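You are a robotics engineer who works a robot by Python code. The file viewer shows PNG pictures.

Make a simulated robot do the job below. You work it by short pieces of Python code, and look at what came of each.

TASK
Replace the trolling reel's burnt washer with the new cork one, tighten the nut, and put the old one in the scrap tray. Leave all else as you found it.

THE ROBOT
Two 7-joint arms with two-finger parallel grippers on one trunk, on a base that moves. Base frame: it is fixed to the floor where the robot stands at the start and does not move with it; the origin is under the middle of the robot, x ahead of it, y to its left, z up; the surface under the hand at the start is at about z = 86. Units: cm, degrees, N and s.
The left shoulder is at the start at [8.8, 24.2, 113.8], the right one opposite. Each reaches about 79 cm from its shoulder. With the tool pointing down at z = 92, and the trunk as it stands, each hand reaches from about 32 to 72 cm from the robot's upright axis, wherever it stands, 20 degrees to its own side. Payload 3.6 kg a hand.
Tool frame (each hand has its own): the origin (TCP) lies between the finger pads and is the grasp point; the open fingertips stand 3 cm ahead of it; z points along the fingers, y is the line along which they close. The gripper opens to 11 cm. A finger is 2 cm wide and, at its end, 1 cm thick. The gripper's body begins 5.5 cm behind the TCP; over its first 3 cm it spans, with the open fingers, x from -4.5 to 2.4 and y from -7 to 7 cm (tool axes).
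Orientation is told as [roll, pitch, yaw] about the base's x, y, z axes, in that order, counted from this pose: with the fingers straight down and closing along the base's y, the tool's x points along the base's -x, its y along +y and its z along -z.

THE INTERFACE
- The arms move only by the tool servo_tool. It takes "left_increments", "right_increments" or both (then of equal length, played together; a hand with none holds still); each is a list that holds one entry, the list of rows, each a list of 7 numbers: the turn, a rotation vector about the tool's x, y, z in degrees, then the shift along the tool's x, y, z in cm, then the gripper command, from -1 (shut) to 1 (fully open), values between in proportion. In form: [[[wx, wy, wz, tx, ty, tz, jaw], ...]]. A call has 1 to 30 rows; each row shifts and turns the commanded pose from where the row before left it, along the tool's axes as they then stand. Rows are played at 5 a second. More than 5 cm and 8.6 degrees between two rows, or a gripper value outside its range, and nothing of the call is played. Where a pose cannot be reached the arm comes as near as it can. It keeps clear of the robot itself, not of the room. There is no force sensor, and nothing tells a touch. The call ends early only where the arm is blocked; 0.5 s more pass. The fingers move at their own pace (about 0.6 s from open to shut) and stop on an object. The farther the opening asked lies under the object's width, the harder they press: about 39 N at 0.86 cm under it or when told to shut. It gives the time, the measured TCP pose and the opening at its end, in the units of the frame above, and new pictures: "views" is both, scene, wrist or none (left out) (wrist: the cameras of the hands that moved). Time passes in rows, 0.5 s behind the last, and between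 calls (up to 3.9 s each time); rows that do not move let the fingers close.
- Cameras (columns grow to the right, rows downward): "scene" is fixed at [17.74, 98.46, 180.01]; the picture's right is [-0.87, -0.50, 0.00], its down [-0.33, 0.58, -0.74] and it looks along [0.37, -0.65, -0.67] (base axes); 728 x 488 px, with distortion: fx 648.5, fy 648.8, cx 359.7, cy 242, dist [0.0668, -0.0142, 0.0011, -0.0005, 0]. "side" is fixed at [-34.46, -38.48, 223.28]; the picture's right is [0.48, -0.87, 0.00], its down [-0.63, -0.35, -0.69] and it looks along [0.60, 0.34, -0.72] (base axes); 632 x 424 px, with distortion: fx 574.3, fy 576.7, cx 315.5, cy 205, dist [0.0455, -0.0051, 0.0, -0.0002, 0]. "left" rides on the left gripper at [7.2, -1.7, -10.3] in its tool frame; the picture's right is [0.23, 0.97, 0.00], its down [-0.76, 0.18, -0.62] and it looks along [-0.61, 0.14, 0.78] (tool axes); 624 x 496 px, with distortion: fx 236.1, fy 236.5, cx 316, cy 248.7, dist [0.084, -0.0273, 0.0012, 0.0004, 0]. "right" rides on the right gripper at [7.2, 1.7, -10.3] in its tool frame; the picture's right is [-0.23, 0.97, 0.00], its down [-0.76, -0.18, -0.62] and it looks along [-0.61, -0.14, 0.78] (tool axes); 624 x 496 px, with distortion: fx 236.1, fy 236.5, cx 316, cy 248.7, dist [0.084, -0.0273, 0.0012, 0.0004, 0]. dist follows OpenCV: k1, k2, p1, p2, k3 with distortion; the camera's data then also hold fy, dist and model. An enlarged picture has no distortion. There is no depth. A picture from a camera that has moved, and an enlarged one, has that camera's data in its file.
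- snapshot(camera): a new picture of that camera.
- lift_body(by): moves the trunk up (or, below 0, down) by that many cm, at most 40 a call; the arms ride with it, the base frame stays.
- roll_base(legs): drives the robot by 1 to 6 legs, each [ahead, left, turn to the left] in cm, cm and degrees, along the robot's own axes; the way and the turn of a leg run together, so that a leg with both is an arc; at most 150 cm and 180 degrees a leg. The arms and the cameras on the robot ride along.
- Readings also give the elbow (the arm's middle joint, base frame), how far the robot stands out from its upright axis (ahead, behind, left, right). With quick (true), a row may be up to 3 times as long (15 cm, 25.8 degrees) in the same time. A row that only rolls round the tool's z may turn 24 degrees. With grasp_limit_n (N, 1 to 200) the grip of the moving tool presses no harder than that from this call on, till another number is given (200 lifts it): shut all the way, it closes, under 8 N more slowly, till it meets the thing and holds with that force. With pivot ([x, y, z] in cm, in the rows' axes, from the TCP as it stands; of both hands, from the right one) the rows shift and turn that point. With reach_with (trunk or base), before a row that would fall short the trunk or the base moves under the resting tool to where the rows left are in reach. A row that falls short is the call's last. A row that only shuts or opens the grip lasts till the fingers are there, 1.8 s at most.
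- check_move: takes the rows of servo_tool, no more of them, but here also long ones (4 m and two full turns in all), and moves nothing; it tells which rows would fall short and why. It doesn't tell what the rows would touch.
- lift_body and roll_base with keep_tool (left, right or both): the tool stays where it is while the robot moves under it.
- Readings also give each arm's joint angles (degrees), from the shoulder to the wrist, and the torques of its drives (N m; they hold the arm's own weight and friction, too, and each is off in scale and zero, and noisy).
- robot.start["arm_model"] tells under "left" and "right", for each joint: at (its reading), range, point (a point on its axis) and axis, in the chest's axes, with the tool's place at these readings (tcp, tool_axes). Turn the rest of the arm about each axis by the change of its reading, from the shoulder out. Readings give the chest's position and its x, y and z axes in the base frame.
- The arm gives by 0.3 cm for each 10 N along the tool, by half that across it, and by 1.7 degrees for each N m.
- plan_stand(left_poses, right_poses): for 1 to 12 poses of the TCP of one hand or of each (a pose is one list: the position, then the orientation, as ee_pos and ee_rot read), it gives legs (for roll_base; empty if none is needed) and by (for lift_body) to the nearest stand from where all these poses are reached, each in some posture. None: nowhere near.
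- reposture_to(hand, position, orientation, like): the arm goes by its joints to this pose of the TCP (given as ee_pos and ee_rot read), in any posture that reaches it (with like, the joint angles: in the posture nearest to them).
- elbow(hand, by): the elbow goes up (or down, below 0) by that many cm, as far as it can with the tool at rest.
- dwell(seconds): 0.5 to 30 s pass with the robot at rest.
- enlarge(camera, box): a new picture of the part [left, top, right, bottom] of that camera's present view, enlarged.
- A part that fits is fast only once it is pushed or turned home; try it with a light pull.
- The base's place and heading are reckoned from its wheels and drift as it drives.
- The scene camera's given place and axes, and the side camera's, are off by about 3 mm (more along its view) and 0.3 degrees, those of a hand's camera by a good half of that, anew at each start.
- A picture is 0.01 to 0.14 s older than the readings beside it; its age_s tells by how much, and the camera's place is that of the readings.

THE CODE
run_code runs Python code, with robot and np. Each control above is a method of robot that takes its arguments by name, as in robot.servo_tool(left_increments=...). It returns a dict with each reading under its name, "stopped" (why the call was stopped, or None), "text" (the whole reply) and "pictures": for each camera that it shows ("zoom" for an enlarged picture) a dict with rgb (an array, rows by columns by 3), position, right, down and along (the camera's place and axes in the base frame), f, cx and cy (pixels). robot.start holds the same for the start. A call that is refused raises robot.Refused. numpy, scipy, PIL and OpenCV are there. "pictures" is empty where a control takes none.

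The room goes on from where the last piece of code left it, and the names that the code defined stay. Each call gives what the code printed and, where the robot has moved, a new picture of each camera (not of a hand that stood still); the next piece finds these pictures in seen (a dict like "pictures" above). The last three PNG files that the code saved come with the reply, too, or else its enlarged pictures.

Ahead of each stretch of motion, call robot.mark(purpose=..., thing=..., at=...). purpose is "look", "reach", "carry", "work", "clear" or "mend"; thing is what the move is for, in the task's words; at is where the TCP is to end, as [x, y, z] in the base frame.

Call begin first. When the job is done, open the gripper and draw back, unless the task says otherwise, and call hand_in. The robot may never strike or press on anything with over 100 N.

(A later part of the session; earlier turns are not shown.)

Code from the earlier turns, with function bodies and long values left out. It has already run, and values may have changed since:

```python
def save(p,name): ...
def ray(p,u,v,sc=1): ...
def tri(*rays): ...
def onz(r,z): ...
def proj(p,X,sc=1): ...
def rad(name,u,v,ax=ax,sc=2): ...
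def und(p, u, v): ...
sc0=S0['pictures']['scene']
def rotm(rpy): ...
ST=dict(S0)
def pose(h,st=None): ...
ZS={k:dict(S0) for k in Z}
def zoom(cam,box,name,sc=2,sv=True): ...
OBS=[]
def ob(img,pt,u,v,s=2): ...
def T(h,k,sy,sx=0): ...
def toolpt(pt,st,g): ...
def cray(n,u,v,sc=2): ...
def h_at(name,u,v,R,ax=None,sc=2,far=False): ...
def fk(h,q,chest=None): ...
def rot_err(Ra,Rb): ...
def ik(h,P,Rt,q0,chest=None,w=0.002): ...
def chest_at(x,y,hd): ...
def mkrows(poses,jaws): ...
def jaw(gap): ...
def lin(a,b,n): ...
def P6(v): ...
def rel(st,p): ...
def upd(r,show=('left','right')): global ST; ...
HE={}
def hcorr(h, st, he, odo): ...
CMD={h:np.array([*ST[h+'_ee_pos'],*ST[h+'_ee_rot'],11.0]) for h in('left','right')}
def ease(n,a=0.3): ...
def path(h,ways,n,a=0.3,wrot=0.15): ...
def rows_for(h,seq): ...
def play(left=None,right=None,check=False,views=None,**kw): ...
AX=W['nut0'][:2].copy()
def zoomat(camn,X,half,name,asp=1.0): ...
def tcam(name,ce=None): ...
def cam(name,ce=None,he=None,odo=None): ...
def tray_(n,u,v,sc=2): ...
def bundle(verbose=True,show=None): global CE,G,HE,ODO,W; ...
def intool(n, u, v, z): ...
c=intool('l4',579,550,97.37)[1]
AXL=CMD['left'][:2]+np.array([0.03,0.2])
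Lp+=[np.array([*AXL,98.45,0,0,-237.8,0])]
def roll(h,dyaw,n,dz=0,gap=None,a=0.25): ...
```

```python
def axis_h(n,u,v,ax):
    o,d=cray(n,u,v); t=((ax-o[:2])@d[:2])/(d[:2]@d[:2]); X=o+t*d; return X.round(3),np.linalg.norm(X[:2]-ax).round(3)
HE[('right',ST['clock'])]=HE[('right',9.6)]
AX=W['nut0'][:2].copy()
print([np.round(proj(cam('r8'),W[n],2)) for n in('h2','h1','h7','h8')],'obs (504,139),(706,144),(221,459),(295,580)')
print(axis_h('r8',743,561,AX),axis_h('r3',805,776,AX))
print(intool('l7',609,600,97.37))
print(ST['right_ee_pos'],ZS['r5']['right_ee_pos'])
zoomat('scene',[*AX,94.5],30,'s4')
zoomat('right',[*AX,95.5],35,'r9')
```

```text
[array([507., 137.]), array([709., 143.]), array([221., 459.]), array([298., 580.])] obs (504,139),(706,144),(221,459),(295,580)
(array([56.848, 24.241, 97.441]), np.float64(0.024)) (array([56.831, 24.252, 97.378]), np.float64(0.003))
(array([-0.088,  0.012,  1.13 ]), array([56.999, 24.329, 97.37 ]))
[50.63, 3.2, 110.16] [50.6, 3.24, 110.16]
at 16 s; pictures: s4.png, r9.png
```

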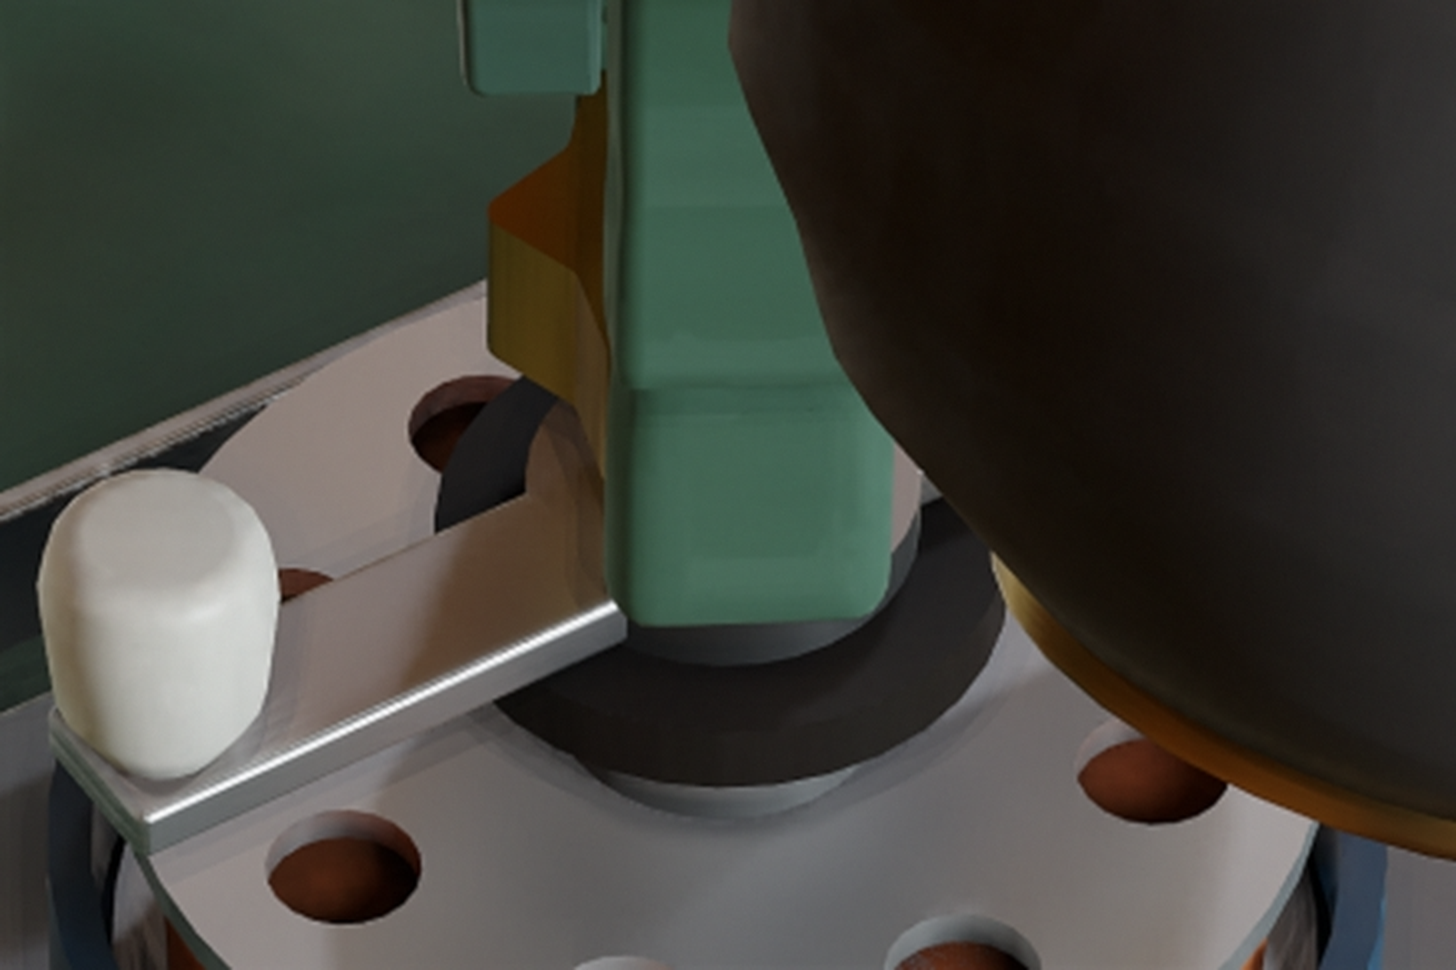

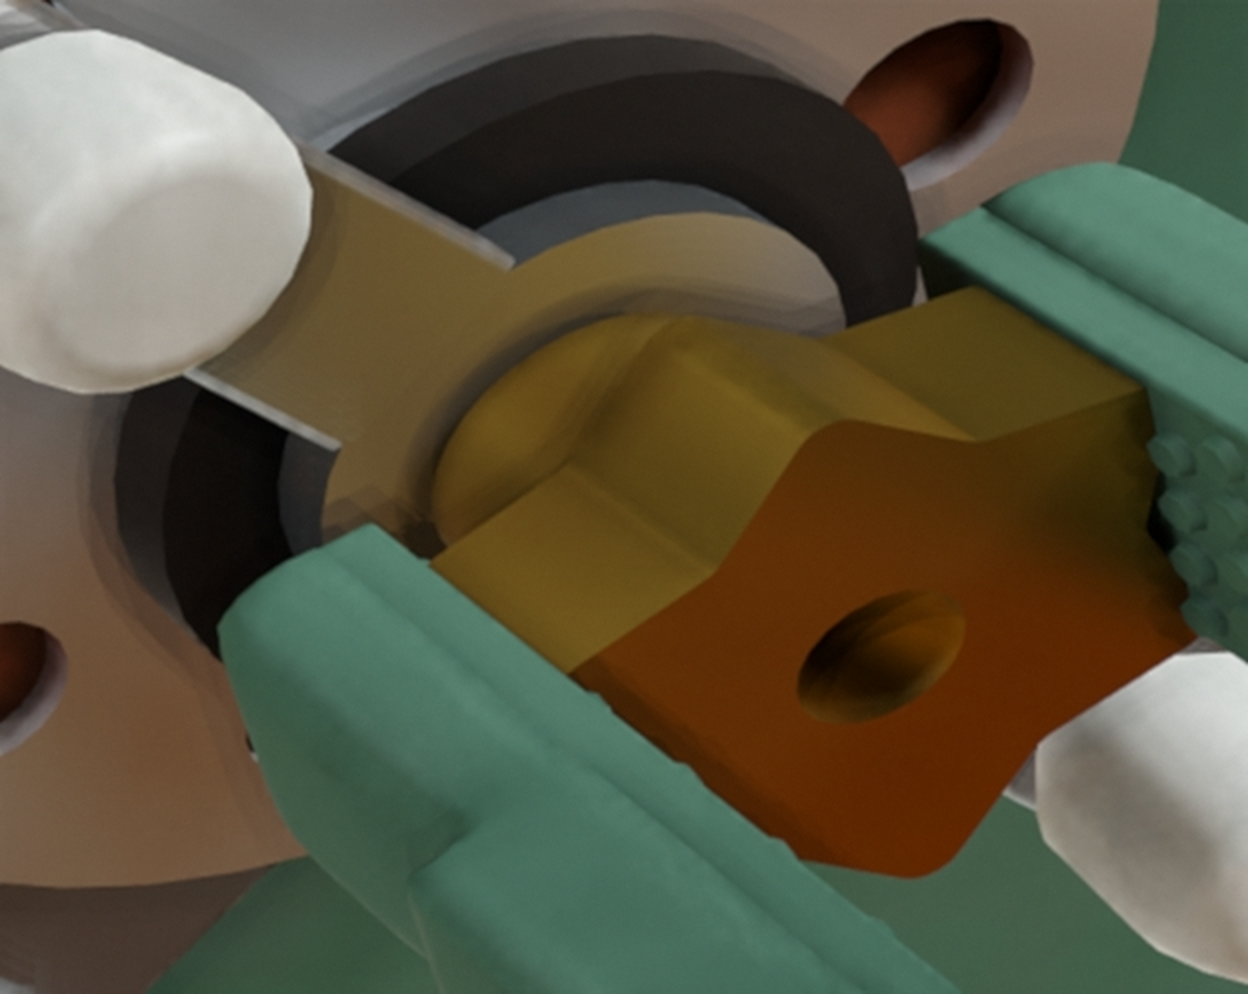

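```python
def setv(h,**k):
    v=CMD[h].copy()
    for n,x in k.items(): v['x y z roll pitch yaw gap'.split().index(n)]=x
    return v
def chain(h,*fs):
    keep=CMD[h].copy(); seq=[]
    for f in fs:
        s=f(); seq+=s; CMD[h]=np.array(s[-1])
    CMD[h]=keep; return seq
def regrip(dyaw,z=None):
    return chain('left',lambda:[setv('left',gap=4.8,z=CMD['left'][2] if z is None else z)],lambda:roll('left',dyaw,15,a=0.15),lambda:[setv('left')],lambda:[setv('left',gap=0)])
robot.mark(purpose='work',thing='nut of the trolling reel (unscrew)',at=[*AXL,98.8])
r=play(regrip(-300,98.58))
if r and not r['stopped'] and abs(ST['left_finger_gap']-2.86)<0.12:
    r=play(chain('left',lambda:roll('left',300,15,a=0.15),lambda:[setv('left',z=99.0)]))
zoomat('right',[*AX,96],70,'r10'); zoomat('left',[*AX,95.5],90,'l8')
```

```text
left_increments 18 rows; max turn 22.4 max shift 0.13
t 20.7 stopped None
left [56.86, 24.4, 98.58] [0.1, 0.1, 92.1] gap 2.86 q [85.4, 38.1, -63.4, 113.7, 140.8, -142.3, -149.1] tau [13.87, 0.21, 7.32, 0.78, 0.26, 0.28, 0.0]
  err left [0.02 0.02 0.  ] [-0.1  0.1 -0.1]
left_increments 16 rows; max turn 22.4 max shift 0.42
t 24.2 stopped None
left [56.86, 24.24, 98.57] [0.0, 0.0, 32.7] gap 2.86 q [133.6, 36.1, -122.3, 113.7, 134.0, -82.9, 114.4] tau [16.67, 0.47, 7.89, -2.55, 0.09, -0.75, 0.04]
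  err left [ 0.02 -0.14 -0.43] [0.  0.  0.5]
at 24 s; pictures: scene, side, r10.png, l8.png
```

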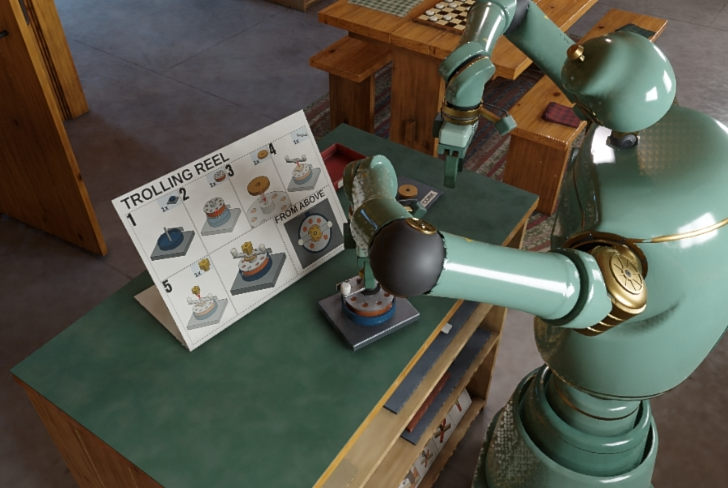

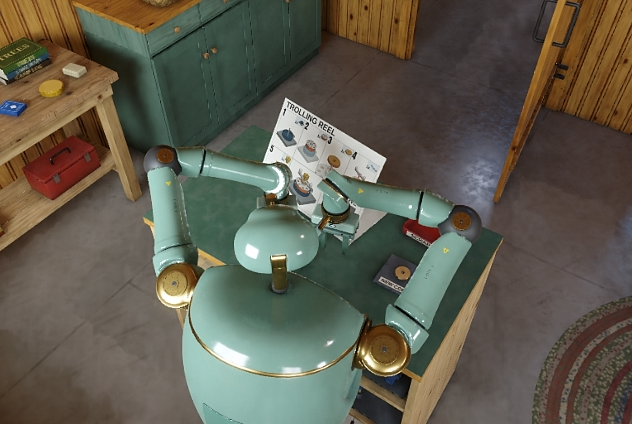

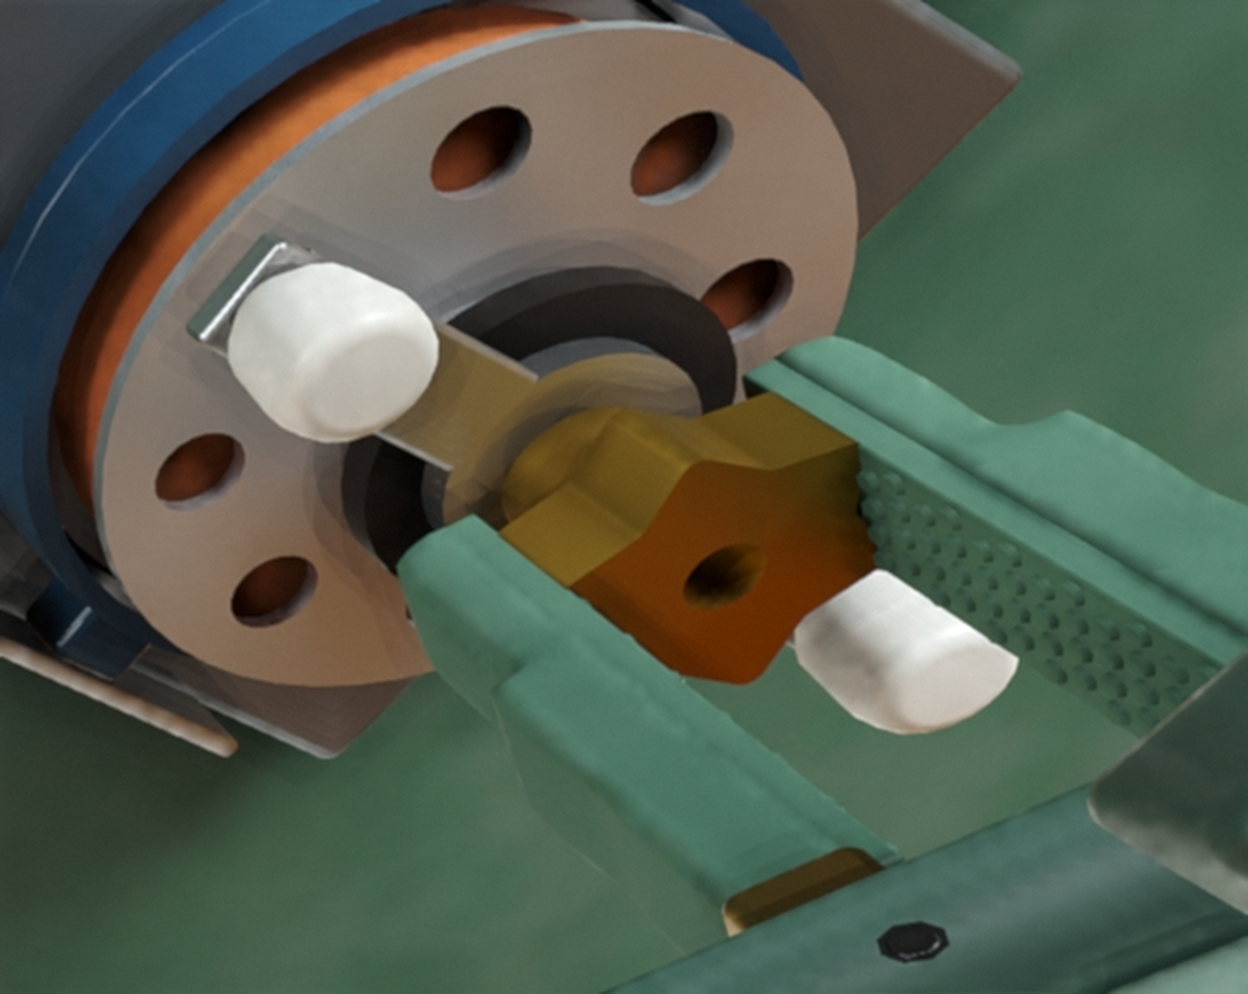

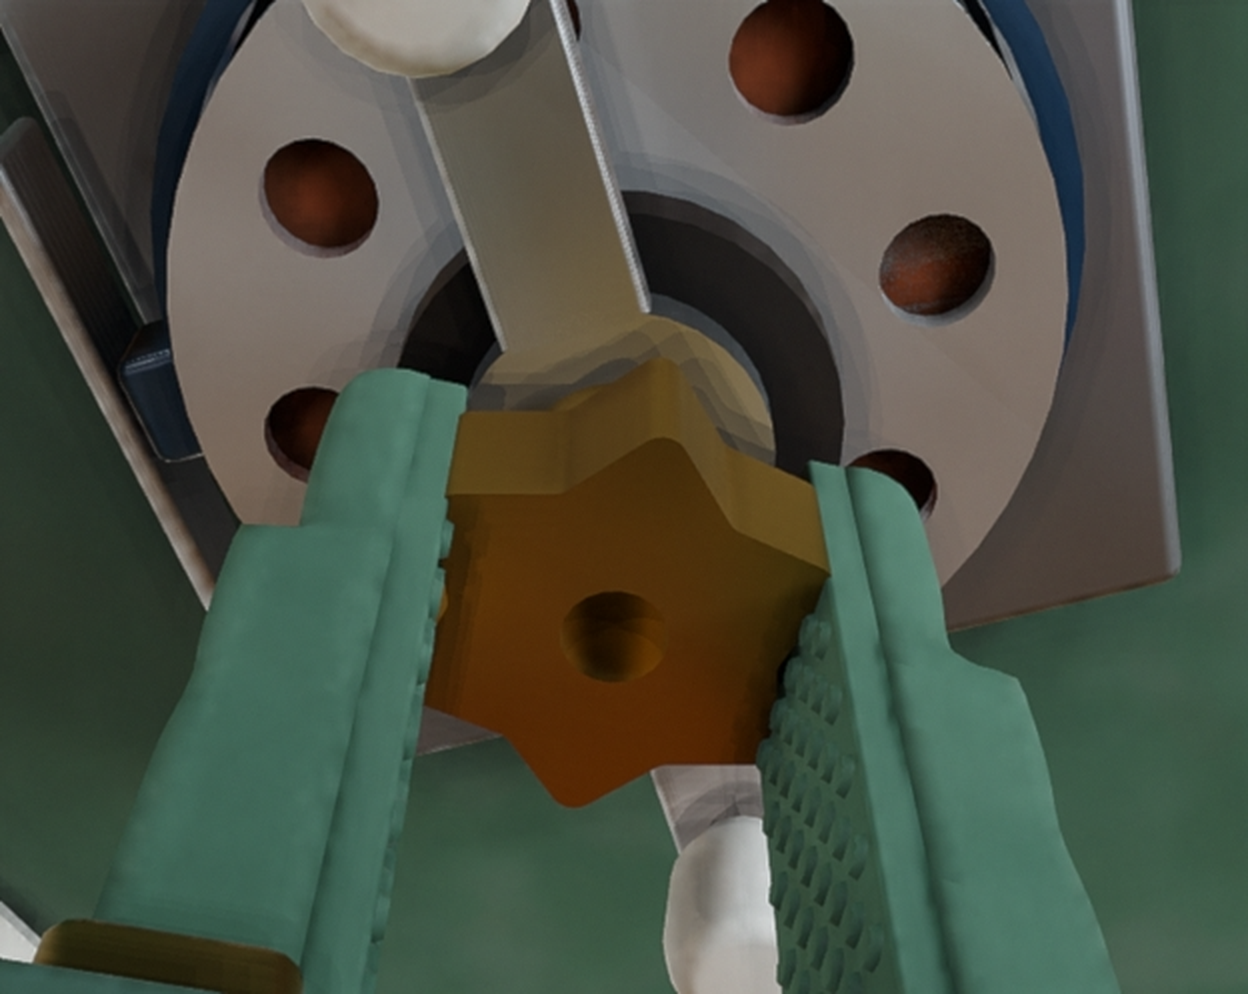

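```python
def nut_h(n,holes,hole):
    # height of nut top from right camera, after shifting by the mean offset of known spool holes
    c=cam(n); off=np.mean([np.array(proj(c,W[k],2))-uv for k,uv in holes.items()],axis=0)
    return axis_h(n,hole[0]+off[0],hole[1]+off[1],AX)
print(nut_h('r8',dict(h2=(504,139),h1=(706,144),h7=(221,459),h8=(295,580)),(743,561)))
print(nut_h('r10',dict(h2=(481,152),h1=(683,158),h7=(200,470),h8=(274,591)),(724,576)))
print(intool('l8',614,636,97.55))
TURN=570
r=play(regrip(-300,98.68))
if r and not r['stopped'] and abs(ST['left_finger_gap']-2.86)<0.12:
    r=play(chain('left',lambda:roll('left',300,15,a=0.15),lambda:[setv('left',z=99.1)])); TURN+=300
zoomat('right',[*AX,96],70,'r11')
```

```text
(array([56.832, 24.252, 97.45 ]), np.float64(0.004))
(array([56.819, 24.261, 97.607]), np.float64(0.011))
(array([ 0.066, -0.008,  1.02 ]), array([56.809, 24.197, 97.55 ]))
left_increments 18 rows; max turn 22.4 max shift 0.32
t 28.7 stopped None
left [56.81, 24.27, 98.57] [0.2, 0.1, 92.1] gap 2.86 q [85.1, 37.9, -63.1, 113.6, 141.1, -143.0, -148.6] tau [14.2, 0.06, 7.14, 1.05, 0.25, 0.19, -0.02]
  err left [-0.03 -0.11 -0.11] [-0.1  0.2 -0.1]
left_increments 16 rows; max turn 22.4 max shift 0.42
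t 32.2 stopped None
left [56.93, 24.29, 98.85] [0.0, -0.1, 32.4] gap 2.86 q [132.9, 36.2, -121.9, 113.8, 133.5, -83.2, 114.6] tau [15.38, -0.96, 7.6, -1.88, 0.37, -0.54, 0.07]
  err left [ 0.09 -0.09 -0.25] [ 0.1 -0.1  0.2]
at 32 s; pictures: scene, side, r11.png
```

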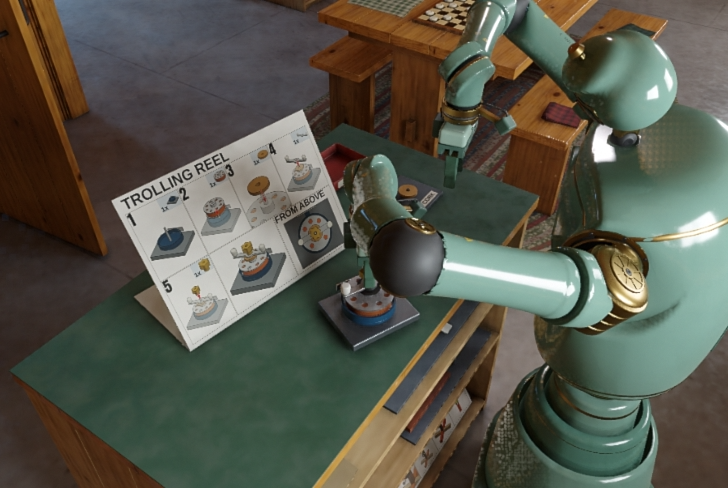

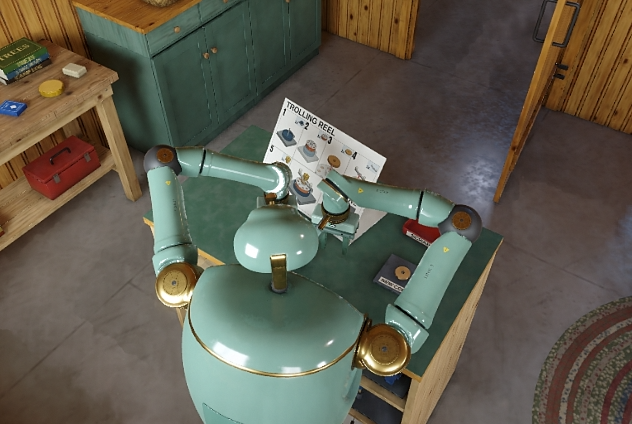

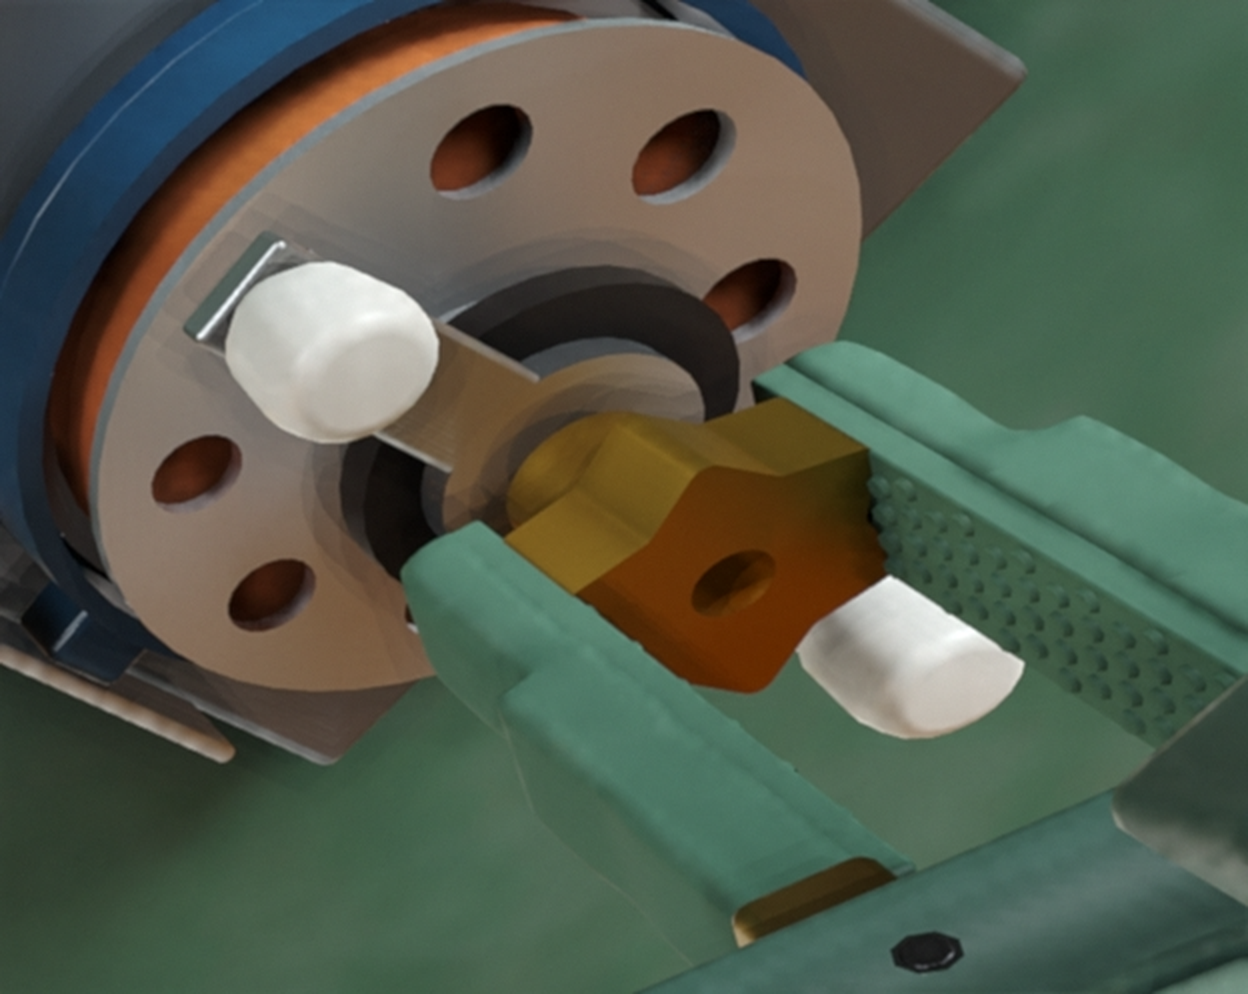

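```python
print(nut_h('r11',dict(h2=(481,151),h1=(684,156),h7=(196,472),h8=(272,595)),(734,583)))
r=play(regrip(-300,98.8))
if r and not r['stopped'] and abs(ST['left_finger_gap']-2.86)<0.12:
    r=play(chain('left',lambda:roll('left',300,15,a=0.15),lambda:[setv('left',z=99.3)])); TURN+=300
zoomat('right',[*AX,96],70,'r12')
```

```text
(array([56.831, 24.252, 97.683]), np.float64(0.004))
left_increments 18 rows; max turn 22.4 max shift 0.3
t 36.5 stopped None
left [56.86, 24.37, 98.82] [-0.1, 0.0, 92.2] gap 2.86 q [85.9, 38.2, -63.5, 113.9, 141.1, -142.3, -148.8] tau [13.49, 0.01, 7.29, 0.76, 0.32, 0.12, -0.06]
  err left [ 0.02 -0.01  0.02] [ 0.  -0.1  0. ]
left_increments 16 rows; max turn 22.4 max shift 0.5
t 40.0 stopped None
left [56.99, 24.32, 99.0] [-0.1, -0.1, 32.6] gap 2.86 q [133.5, 36.2, -122.2, 113.7, 133.9, -82.9, 114.4] tau [16.13, -0.15, 8.1, -2.11, 0.12, -0.45, 0.07]
  err left [ 0.15 -0.06 -0.3 ] [-0.  -0.1  0.4]
at 40 s; pictures: scene, side, r12.png
```

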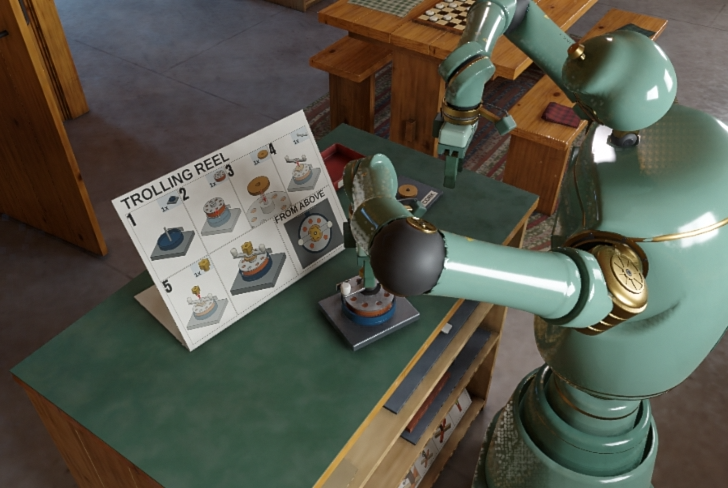

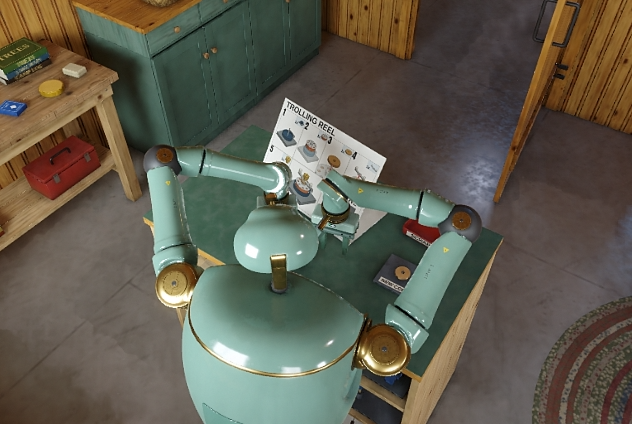

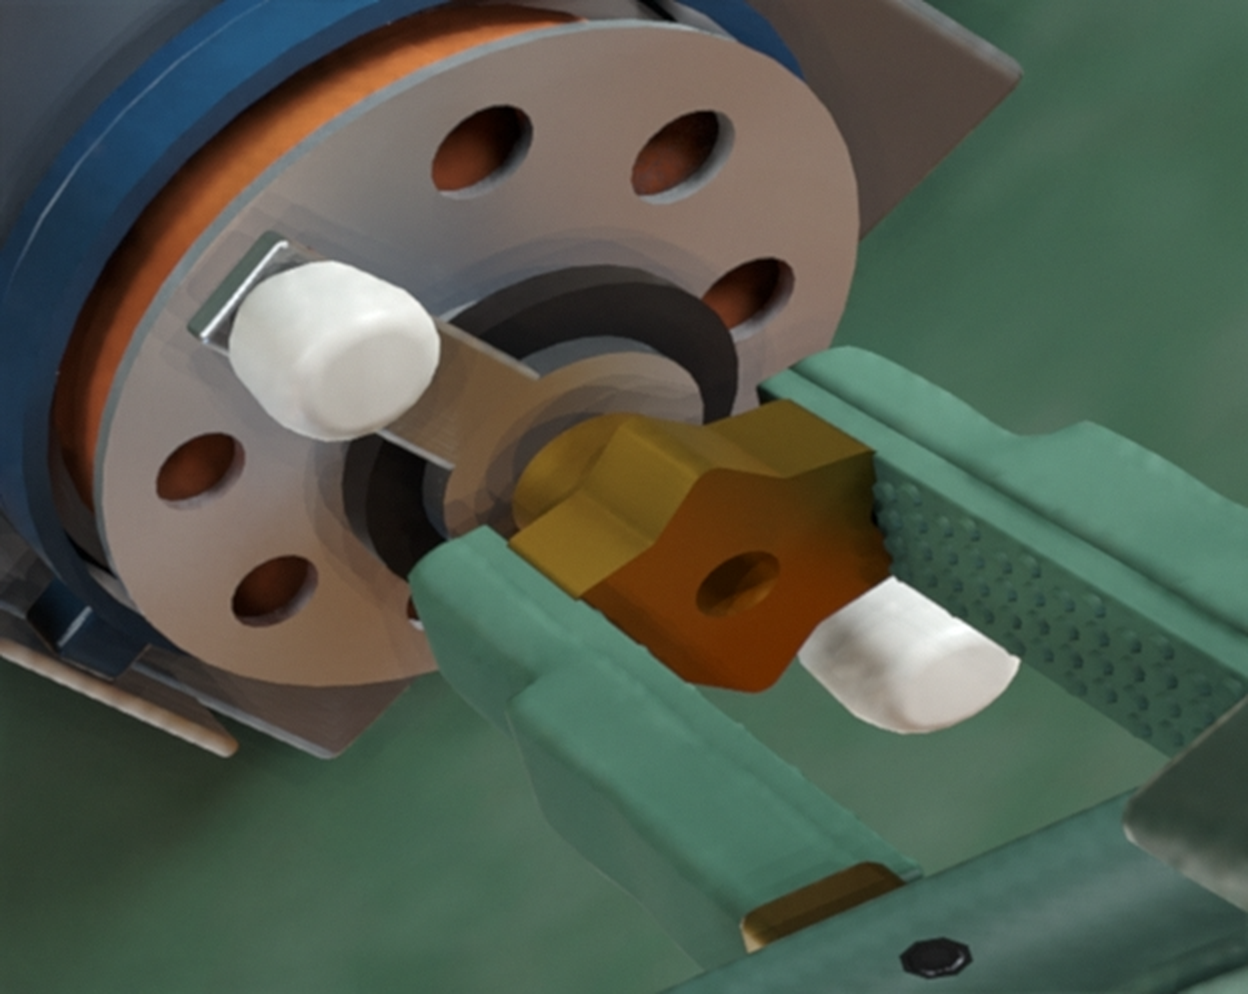

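```python
print(nut_h('r12',dict(h2=(482,151),h1=(683,157),h7=(200,470),h8=(274,591)),(738,584)))
def regrip(dyaw,z=None):
    n=int(np.ceil(abs(dyaw)/20.5))
    return chain('left',lambda:[setv('left',gap=4.8,z=CMD['left'][2] if z is None else z)],lambda:roll('left',dyaw,n,a=0.15),lambda:[setv('left')],lambda:[setv('left',gap=0)])
def unscrew(back,fwd):
    global TURN
    z=98.47+0.125*TURN/360+0.05
    r=play(regrip(-back,z))
    if not(r and not r['stopped'] and abs(ST['left_finger_gap']-2.86)<0.12): return 'bad'
    r=play(chain('left',lambda:roll('left',fwd,int(np.ceil(fwd/20.5)),a=0.15),lambda:[setv('left',z=z+0.5)]))
    if not r or r['stopped']: return 'bad'
    TURN+=fwd
    return 'free' if ST['left_ee_pos'][2]-CMD['left'][2]>-0.17 else 'held'
s=unscrew(300,345); print(s,TURN)
zoomat('right',[*AX,96],70,'r13')
```

```text
(array([56.826, 24.255, 97.803]), np.float64(0.002))
left_increments 18 rows; max turn 22.4 max shift 0.37
t 44.0 stopped None
left [56.92, 24.24, 98.89] [-0.1, 0.2, 92.0] gap 2.86 q [85.7, 38.1, -63.0, 113.8, 141.5, -142.8, -148.7] tau [13.2, 1.19, 6.09, 1.1, 0.29, -0.03, 0.02]
  err left [ 0.08 -0.14 -0.04] [-0.2 -0.1 -0.2]
left_increments 18 rows; max turn 22.7 max shift 0.5
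t 48.1 stopped None
left [56.84, 24.46, 99.36] [-0.1, 0.2, 77.2] gap 2.88 q [140.8, 31.9, -131.3, 113.7, 137.1, -74.4, 152.3] tau [12.46, -1.67, 6.31, -2.57, 0.24, -0.25, -0.05]
  err left [ 0.    0.08 -0.07] [-0.2 -0.1  0. ]
free 1515
at 48 s; pictures: scene, left, side, r13.png
```

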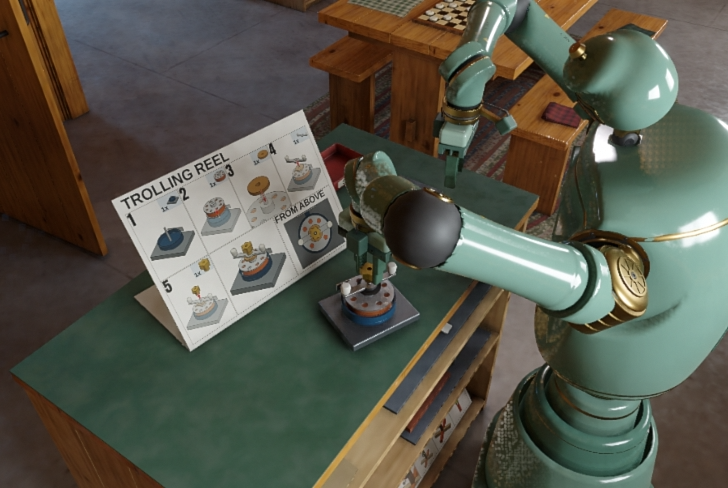

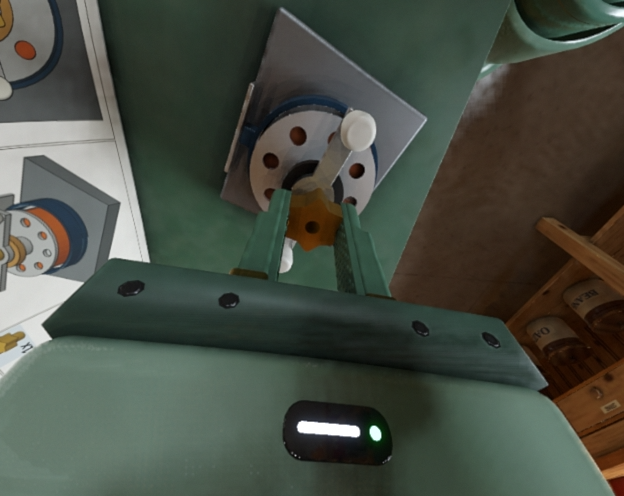

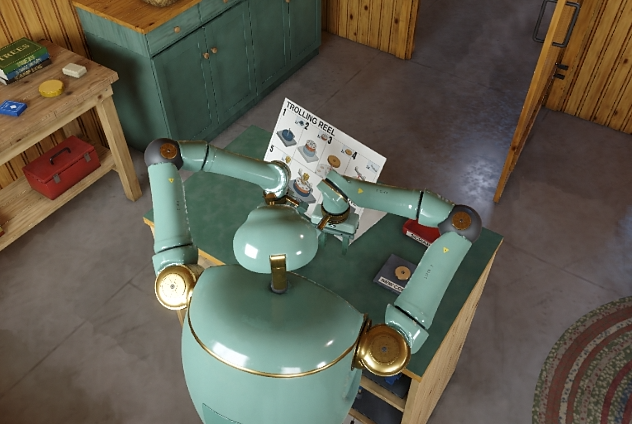

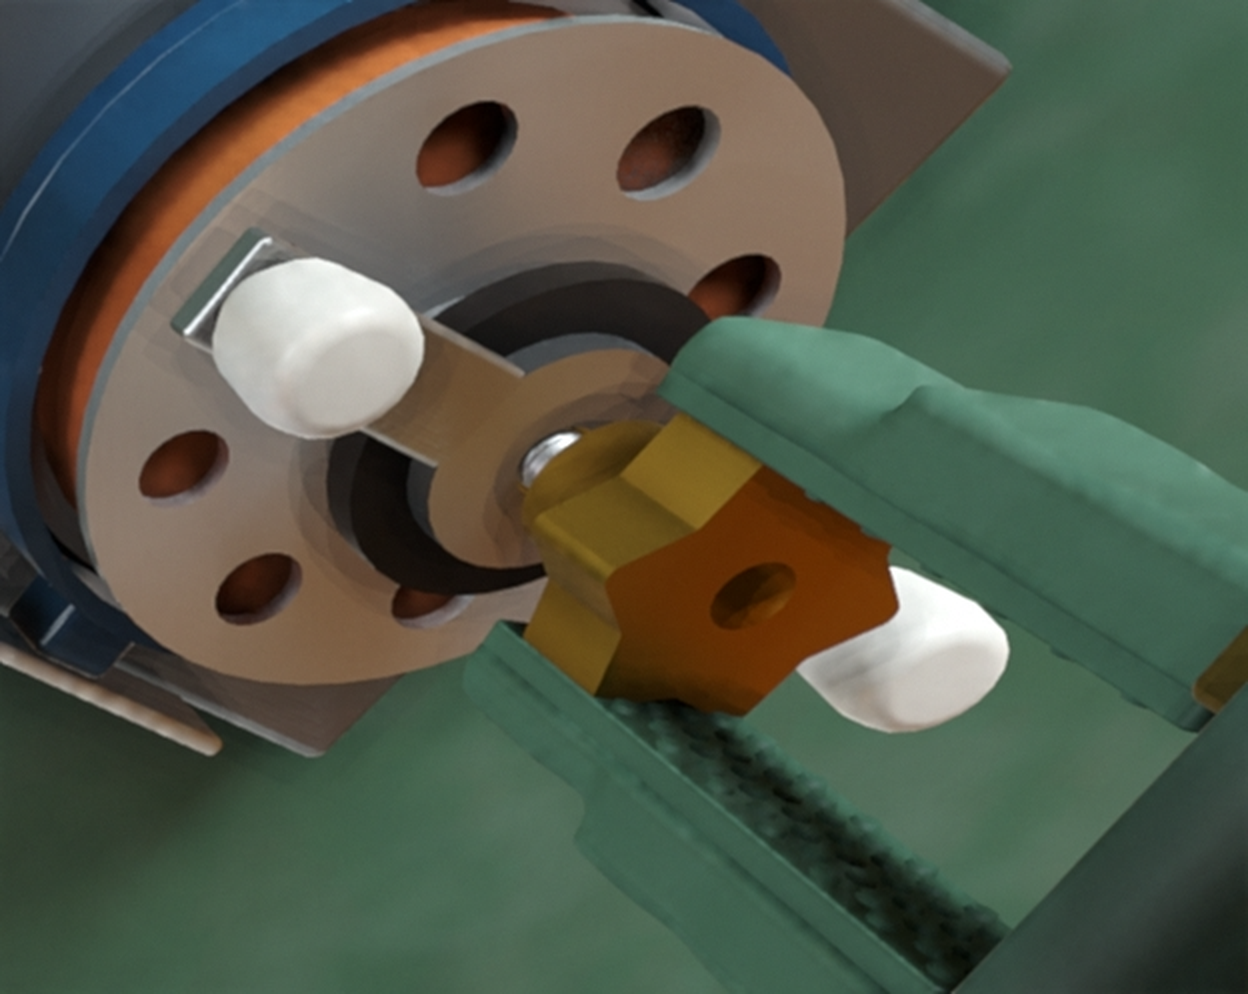

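```python
print(nut_h('r13',dict(h2=(467,148),h1=(668,152),h7=(184,467),h8=(258,589)),(753,596)))
NUTREF=dict(cmd=CMD['left'].copy(),st=dict(ST))
zoom('left',[215,100,405,255],'l9')
zoomat('scene',[*AX,95],32,'s5')
sc=np.array(sc0['position'])
def seg_d(a,b,c,d):
    t=np.linspace(0,1,60)[:,None]; A=a+(b-a)*t; u=(d-c)/np.linalg.norm(d-c); return np.linalg.norm(np.cross(A-c,u),axis=1).min()
for park in [(60,47,104),(64,46,103),(56,47,104),(52,47,104),(48,45,104),(44,42,104),(66,52,104),(60,55,104)]:
    q=np.array(ST['left_joint angles'])
    for v in lin(CMD['left'][:3],park,6): q,e=ik('left',v,rotm([0,0,77.2]),q)
    P,_,pts=fk('left',q); X=np.array([*AX,95.])
    print(park,q.round(0),round(e,2),pts[3].round(0),[round(seg_d(a,b,X,sc),1) for a,b in((pts[1],pts[3]),(pts[3],pts[5]),(pts[5],P))])
```

```text
(array([56.78 , 24.286, 98.265]), np.float64(0.058))
(60, 47, 104) [ 144.   53. -137.   90.  144.  -97.  123.] 0.0 [ 32.  52. 126.] [np.float64(9.9), np.float64(0.3), np.float64(13.4)]
(64, 46, 103) [ 137.   46. -134.   81.  145.  -95.  120.] 0.0 [ 36.  50. 126.] [np.float64(6.8), np.float64(1.0), np.float64(16.5)]
(56, 47, 104) [ 151.   60. -140.  100.  142.  -99.  127.] 0.0 [ 28.  54. 126.] [np.float64(13.3), np.float64(0.2), np.float64(9.9)]
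(52, 47, 104) [ 159.   67. -144.  109.  141. -102.  131.] 0.0 [ 24.  55. 125.] [np.float64(17.1), np.float64(0.3), np.float64(6.3)]
(48, 45, 104) [ 166.   73. -147.  119.  142. -108.  140.] 0.0 [ 21.  56. 123.] [np.float64(20.6), np.float64(1.5), np.float64(1.9)]
(44, 42, 104) [ 170.   79. -145.  130.  145. -115.  153.] 0.0 [ 19.  57. 120.] [np.float64(23.5), np.float64(5.0), np.float64(3.1)]
(66, 52, 104) [ 132.   45. -132.   64.  149. -101.  109.] 0.0 [ 37.  50. 125.] [np.float64(5.7), np.float64(0.3), np.float64(21.1)]
(60, 55, 104) [ 141.   56. -137.   77.  145. -101.  111.] 0.0 [ 31.  53. 125.] [np.float64(10.9), np.float64(3.3), np.float64(17.1)]
at 48 s; pictures: l9.png, s5.png
```

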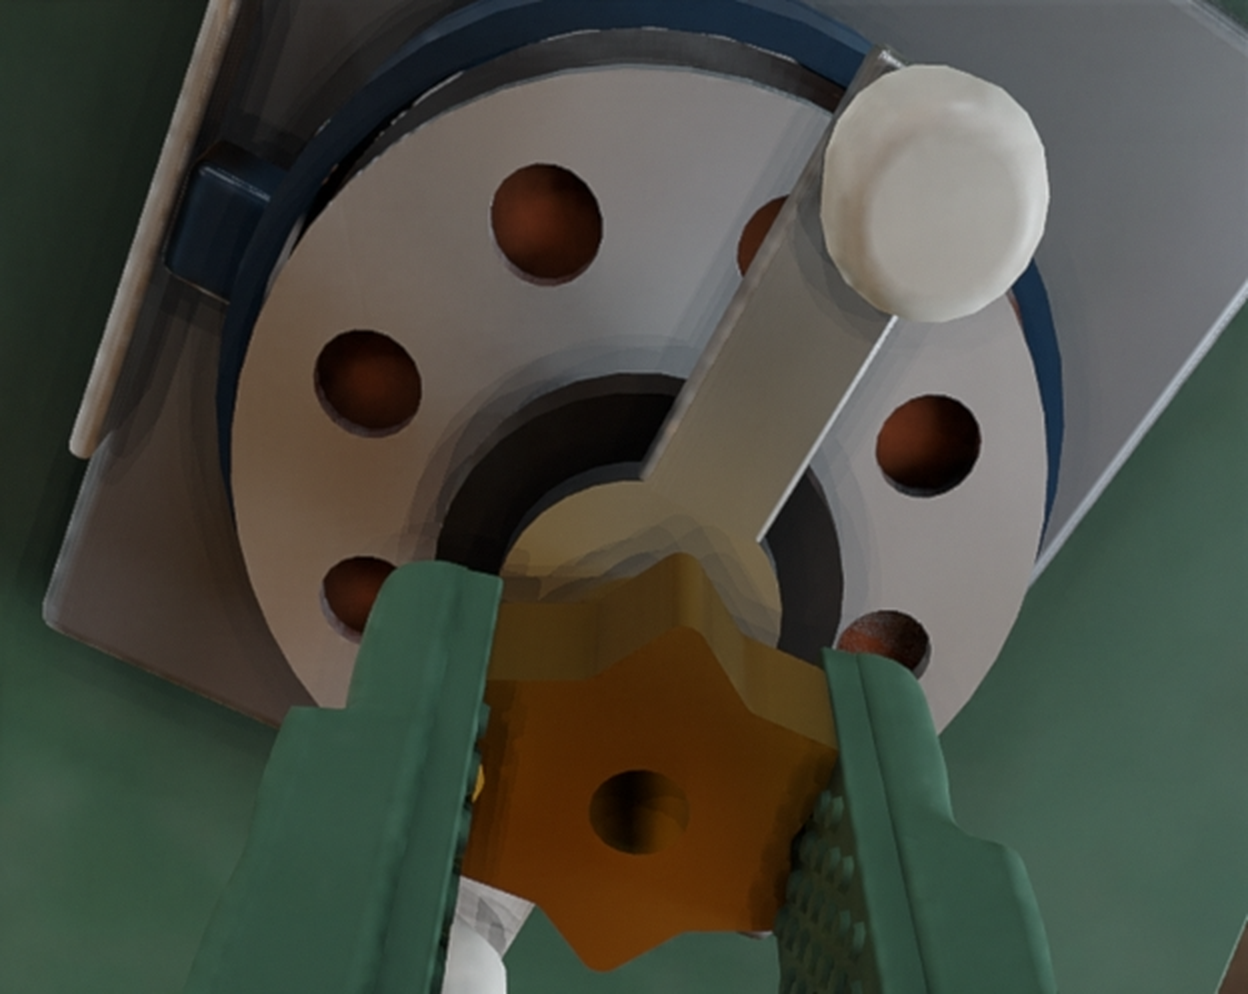

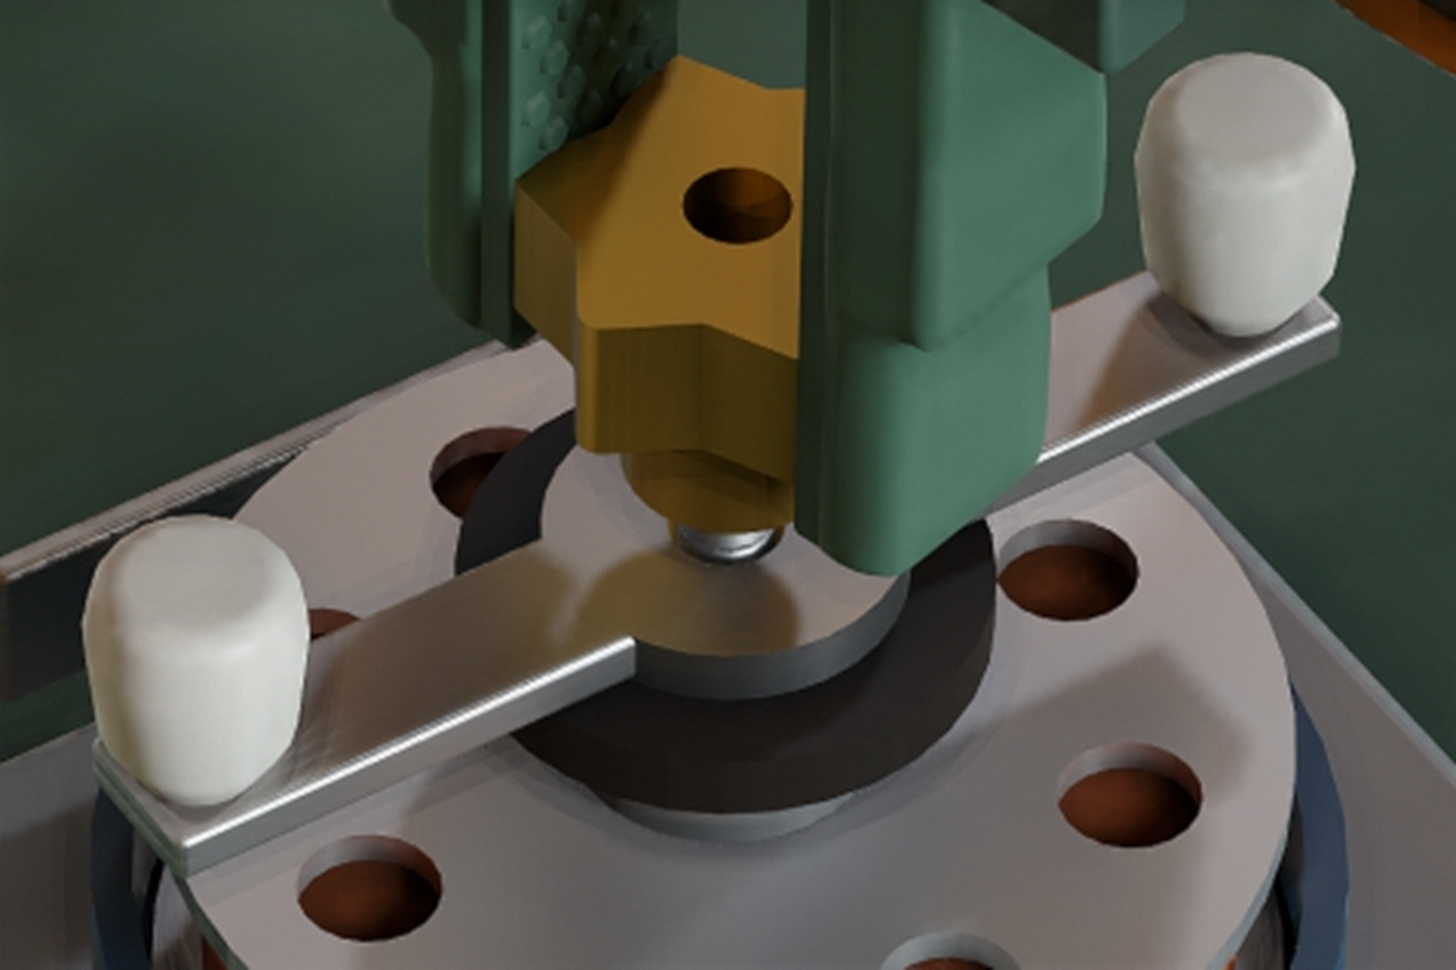

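```python
def ease_cap(n,total,cap=8.4):
    # eased profile whose largest step is under cap
    for a in(0.35,0.3,0.25,0.2,0.15,0.1,0.05,0.01):
        s=ease(n,a)
        if np.diff(np.r_[0,s]).max()*abs(total)<=cap: return a
    raise ValueError('too few rows')
c=CMD['left']
Lp=[setv('left',z=99.9),setv('left',z=101.0)]
Lp+=chain('left',lambda:Lp,lambda:path('left',[[c[0],c[1]+2.5,102.6,0,0,77.2,0],[57.5,38,102.5,0,0,77.2,0],[58,59,98.5,0,0,77.2,0]],13))[2:]
off=np.array(ST['right_ee_pos'])-CMD['right'][:3]; print(off)
Rp=[CMD['right'].copy()]*2+path('right',[[*AX,101.5,0,0,-118.3,4.2]],20,a=ease_cap(20,127.1))
robot.mark(purpose='carry',thing='nut held aside; handle next',at=[58,59,98.5])
r=play(Lp,Rp)
zoomat('right',[*AX,94.5],85,'r14'); zoomat('scene',[*AX,95],40,'s6')
```

```text
[0.13 0.14 0.21]
left_increments 22 rows; max turn 0.0 max shift 3.58
right_increments 22 rows; max turn 8.1 max shift 1.52
t 53.7 stopped None
left [58.23, 58.92, 98.39] [0.1, 0.1, 77.0] gap 2.88 q [126.4, 65.6, -120.1, 76.5, 134.1, -103.7, 108.5] tau [12.27, -5.14, 7.32, -1.21, -0.04, 0.01, 0.0]
right [56.86, 24.14, 101.46] [-0.1, 0.0, -118.5] gap 4.29 q [116.2, -19.3, -96.7, 59.2, -105.1, 105.9, -9.1] tau [13.67, 2.76, 7.2, -2.23, -0.11, -0.05, -0.1]
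  err left [ 0.23 -0.08 -0.11] [-0.1  0.1 -0.2]
  err right [ 0.03 -0.11 -0.04] [ 0.   0.1 -0.2]
at 54 s; pictures: scene, right, left, side, r14.png, s6.png
```

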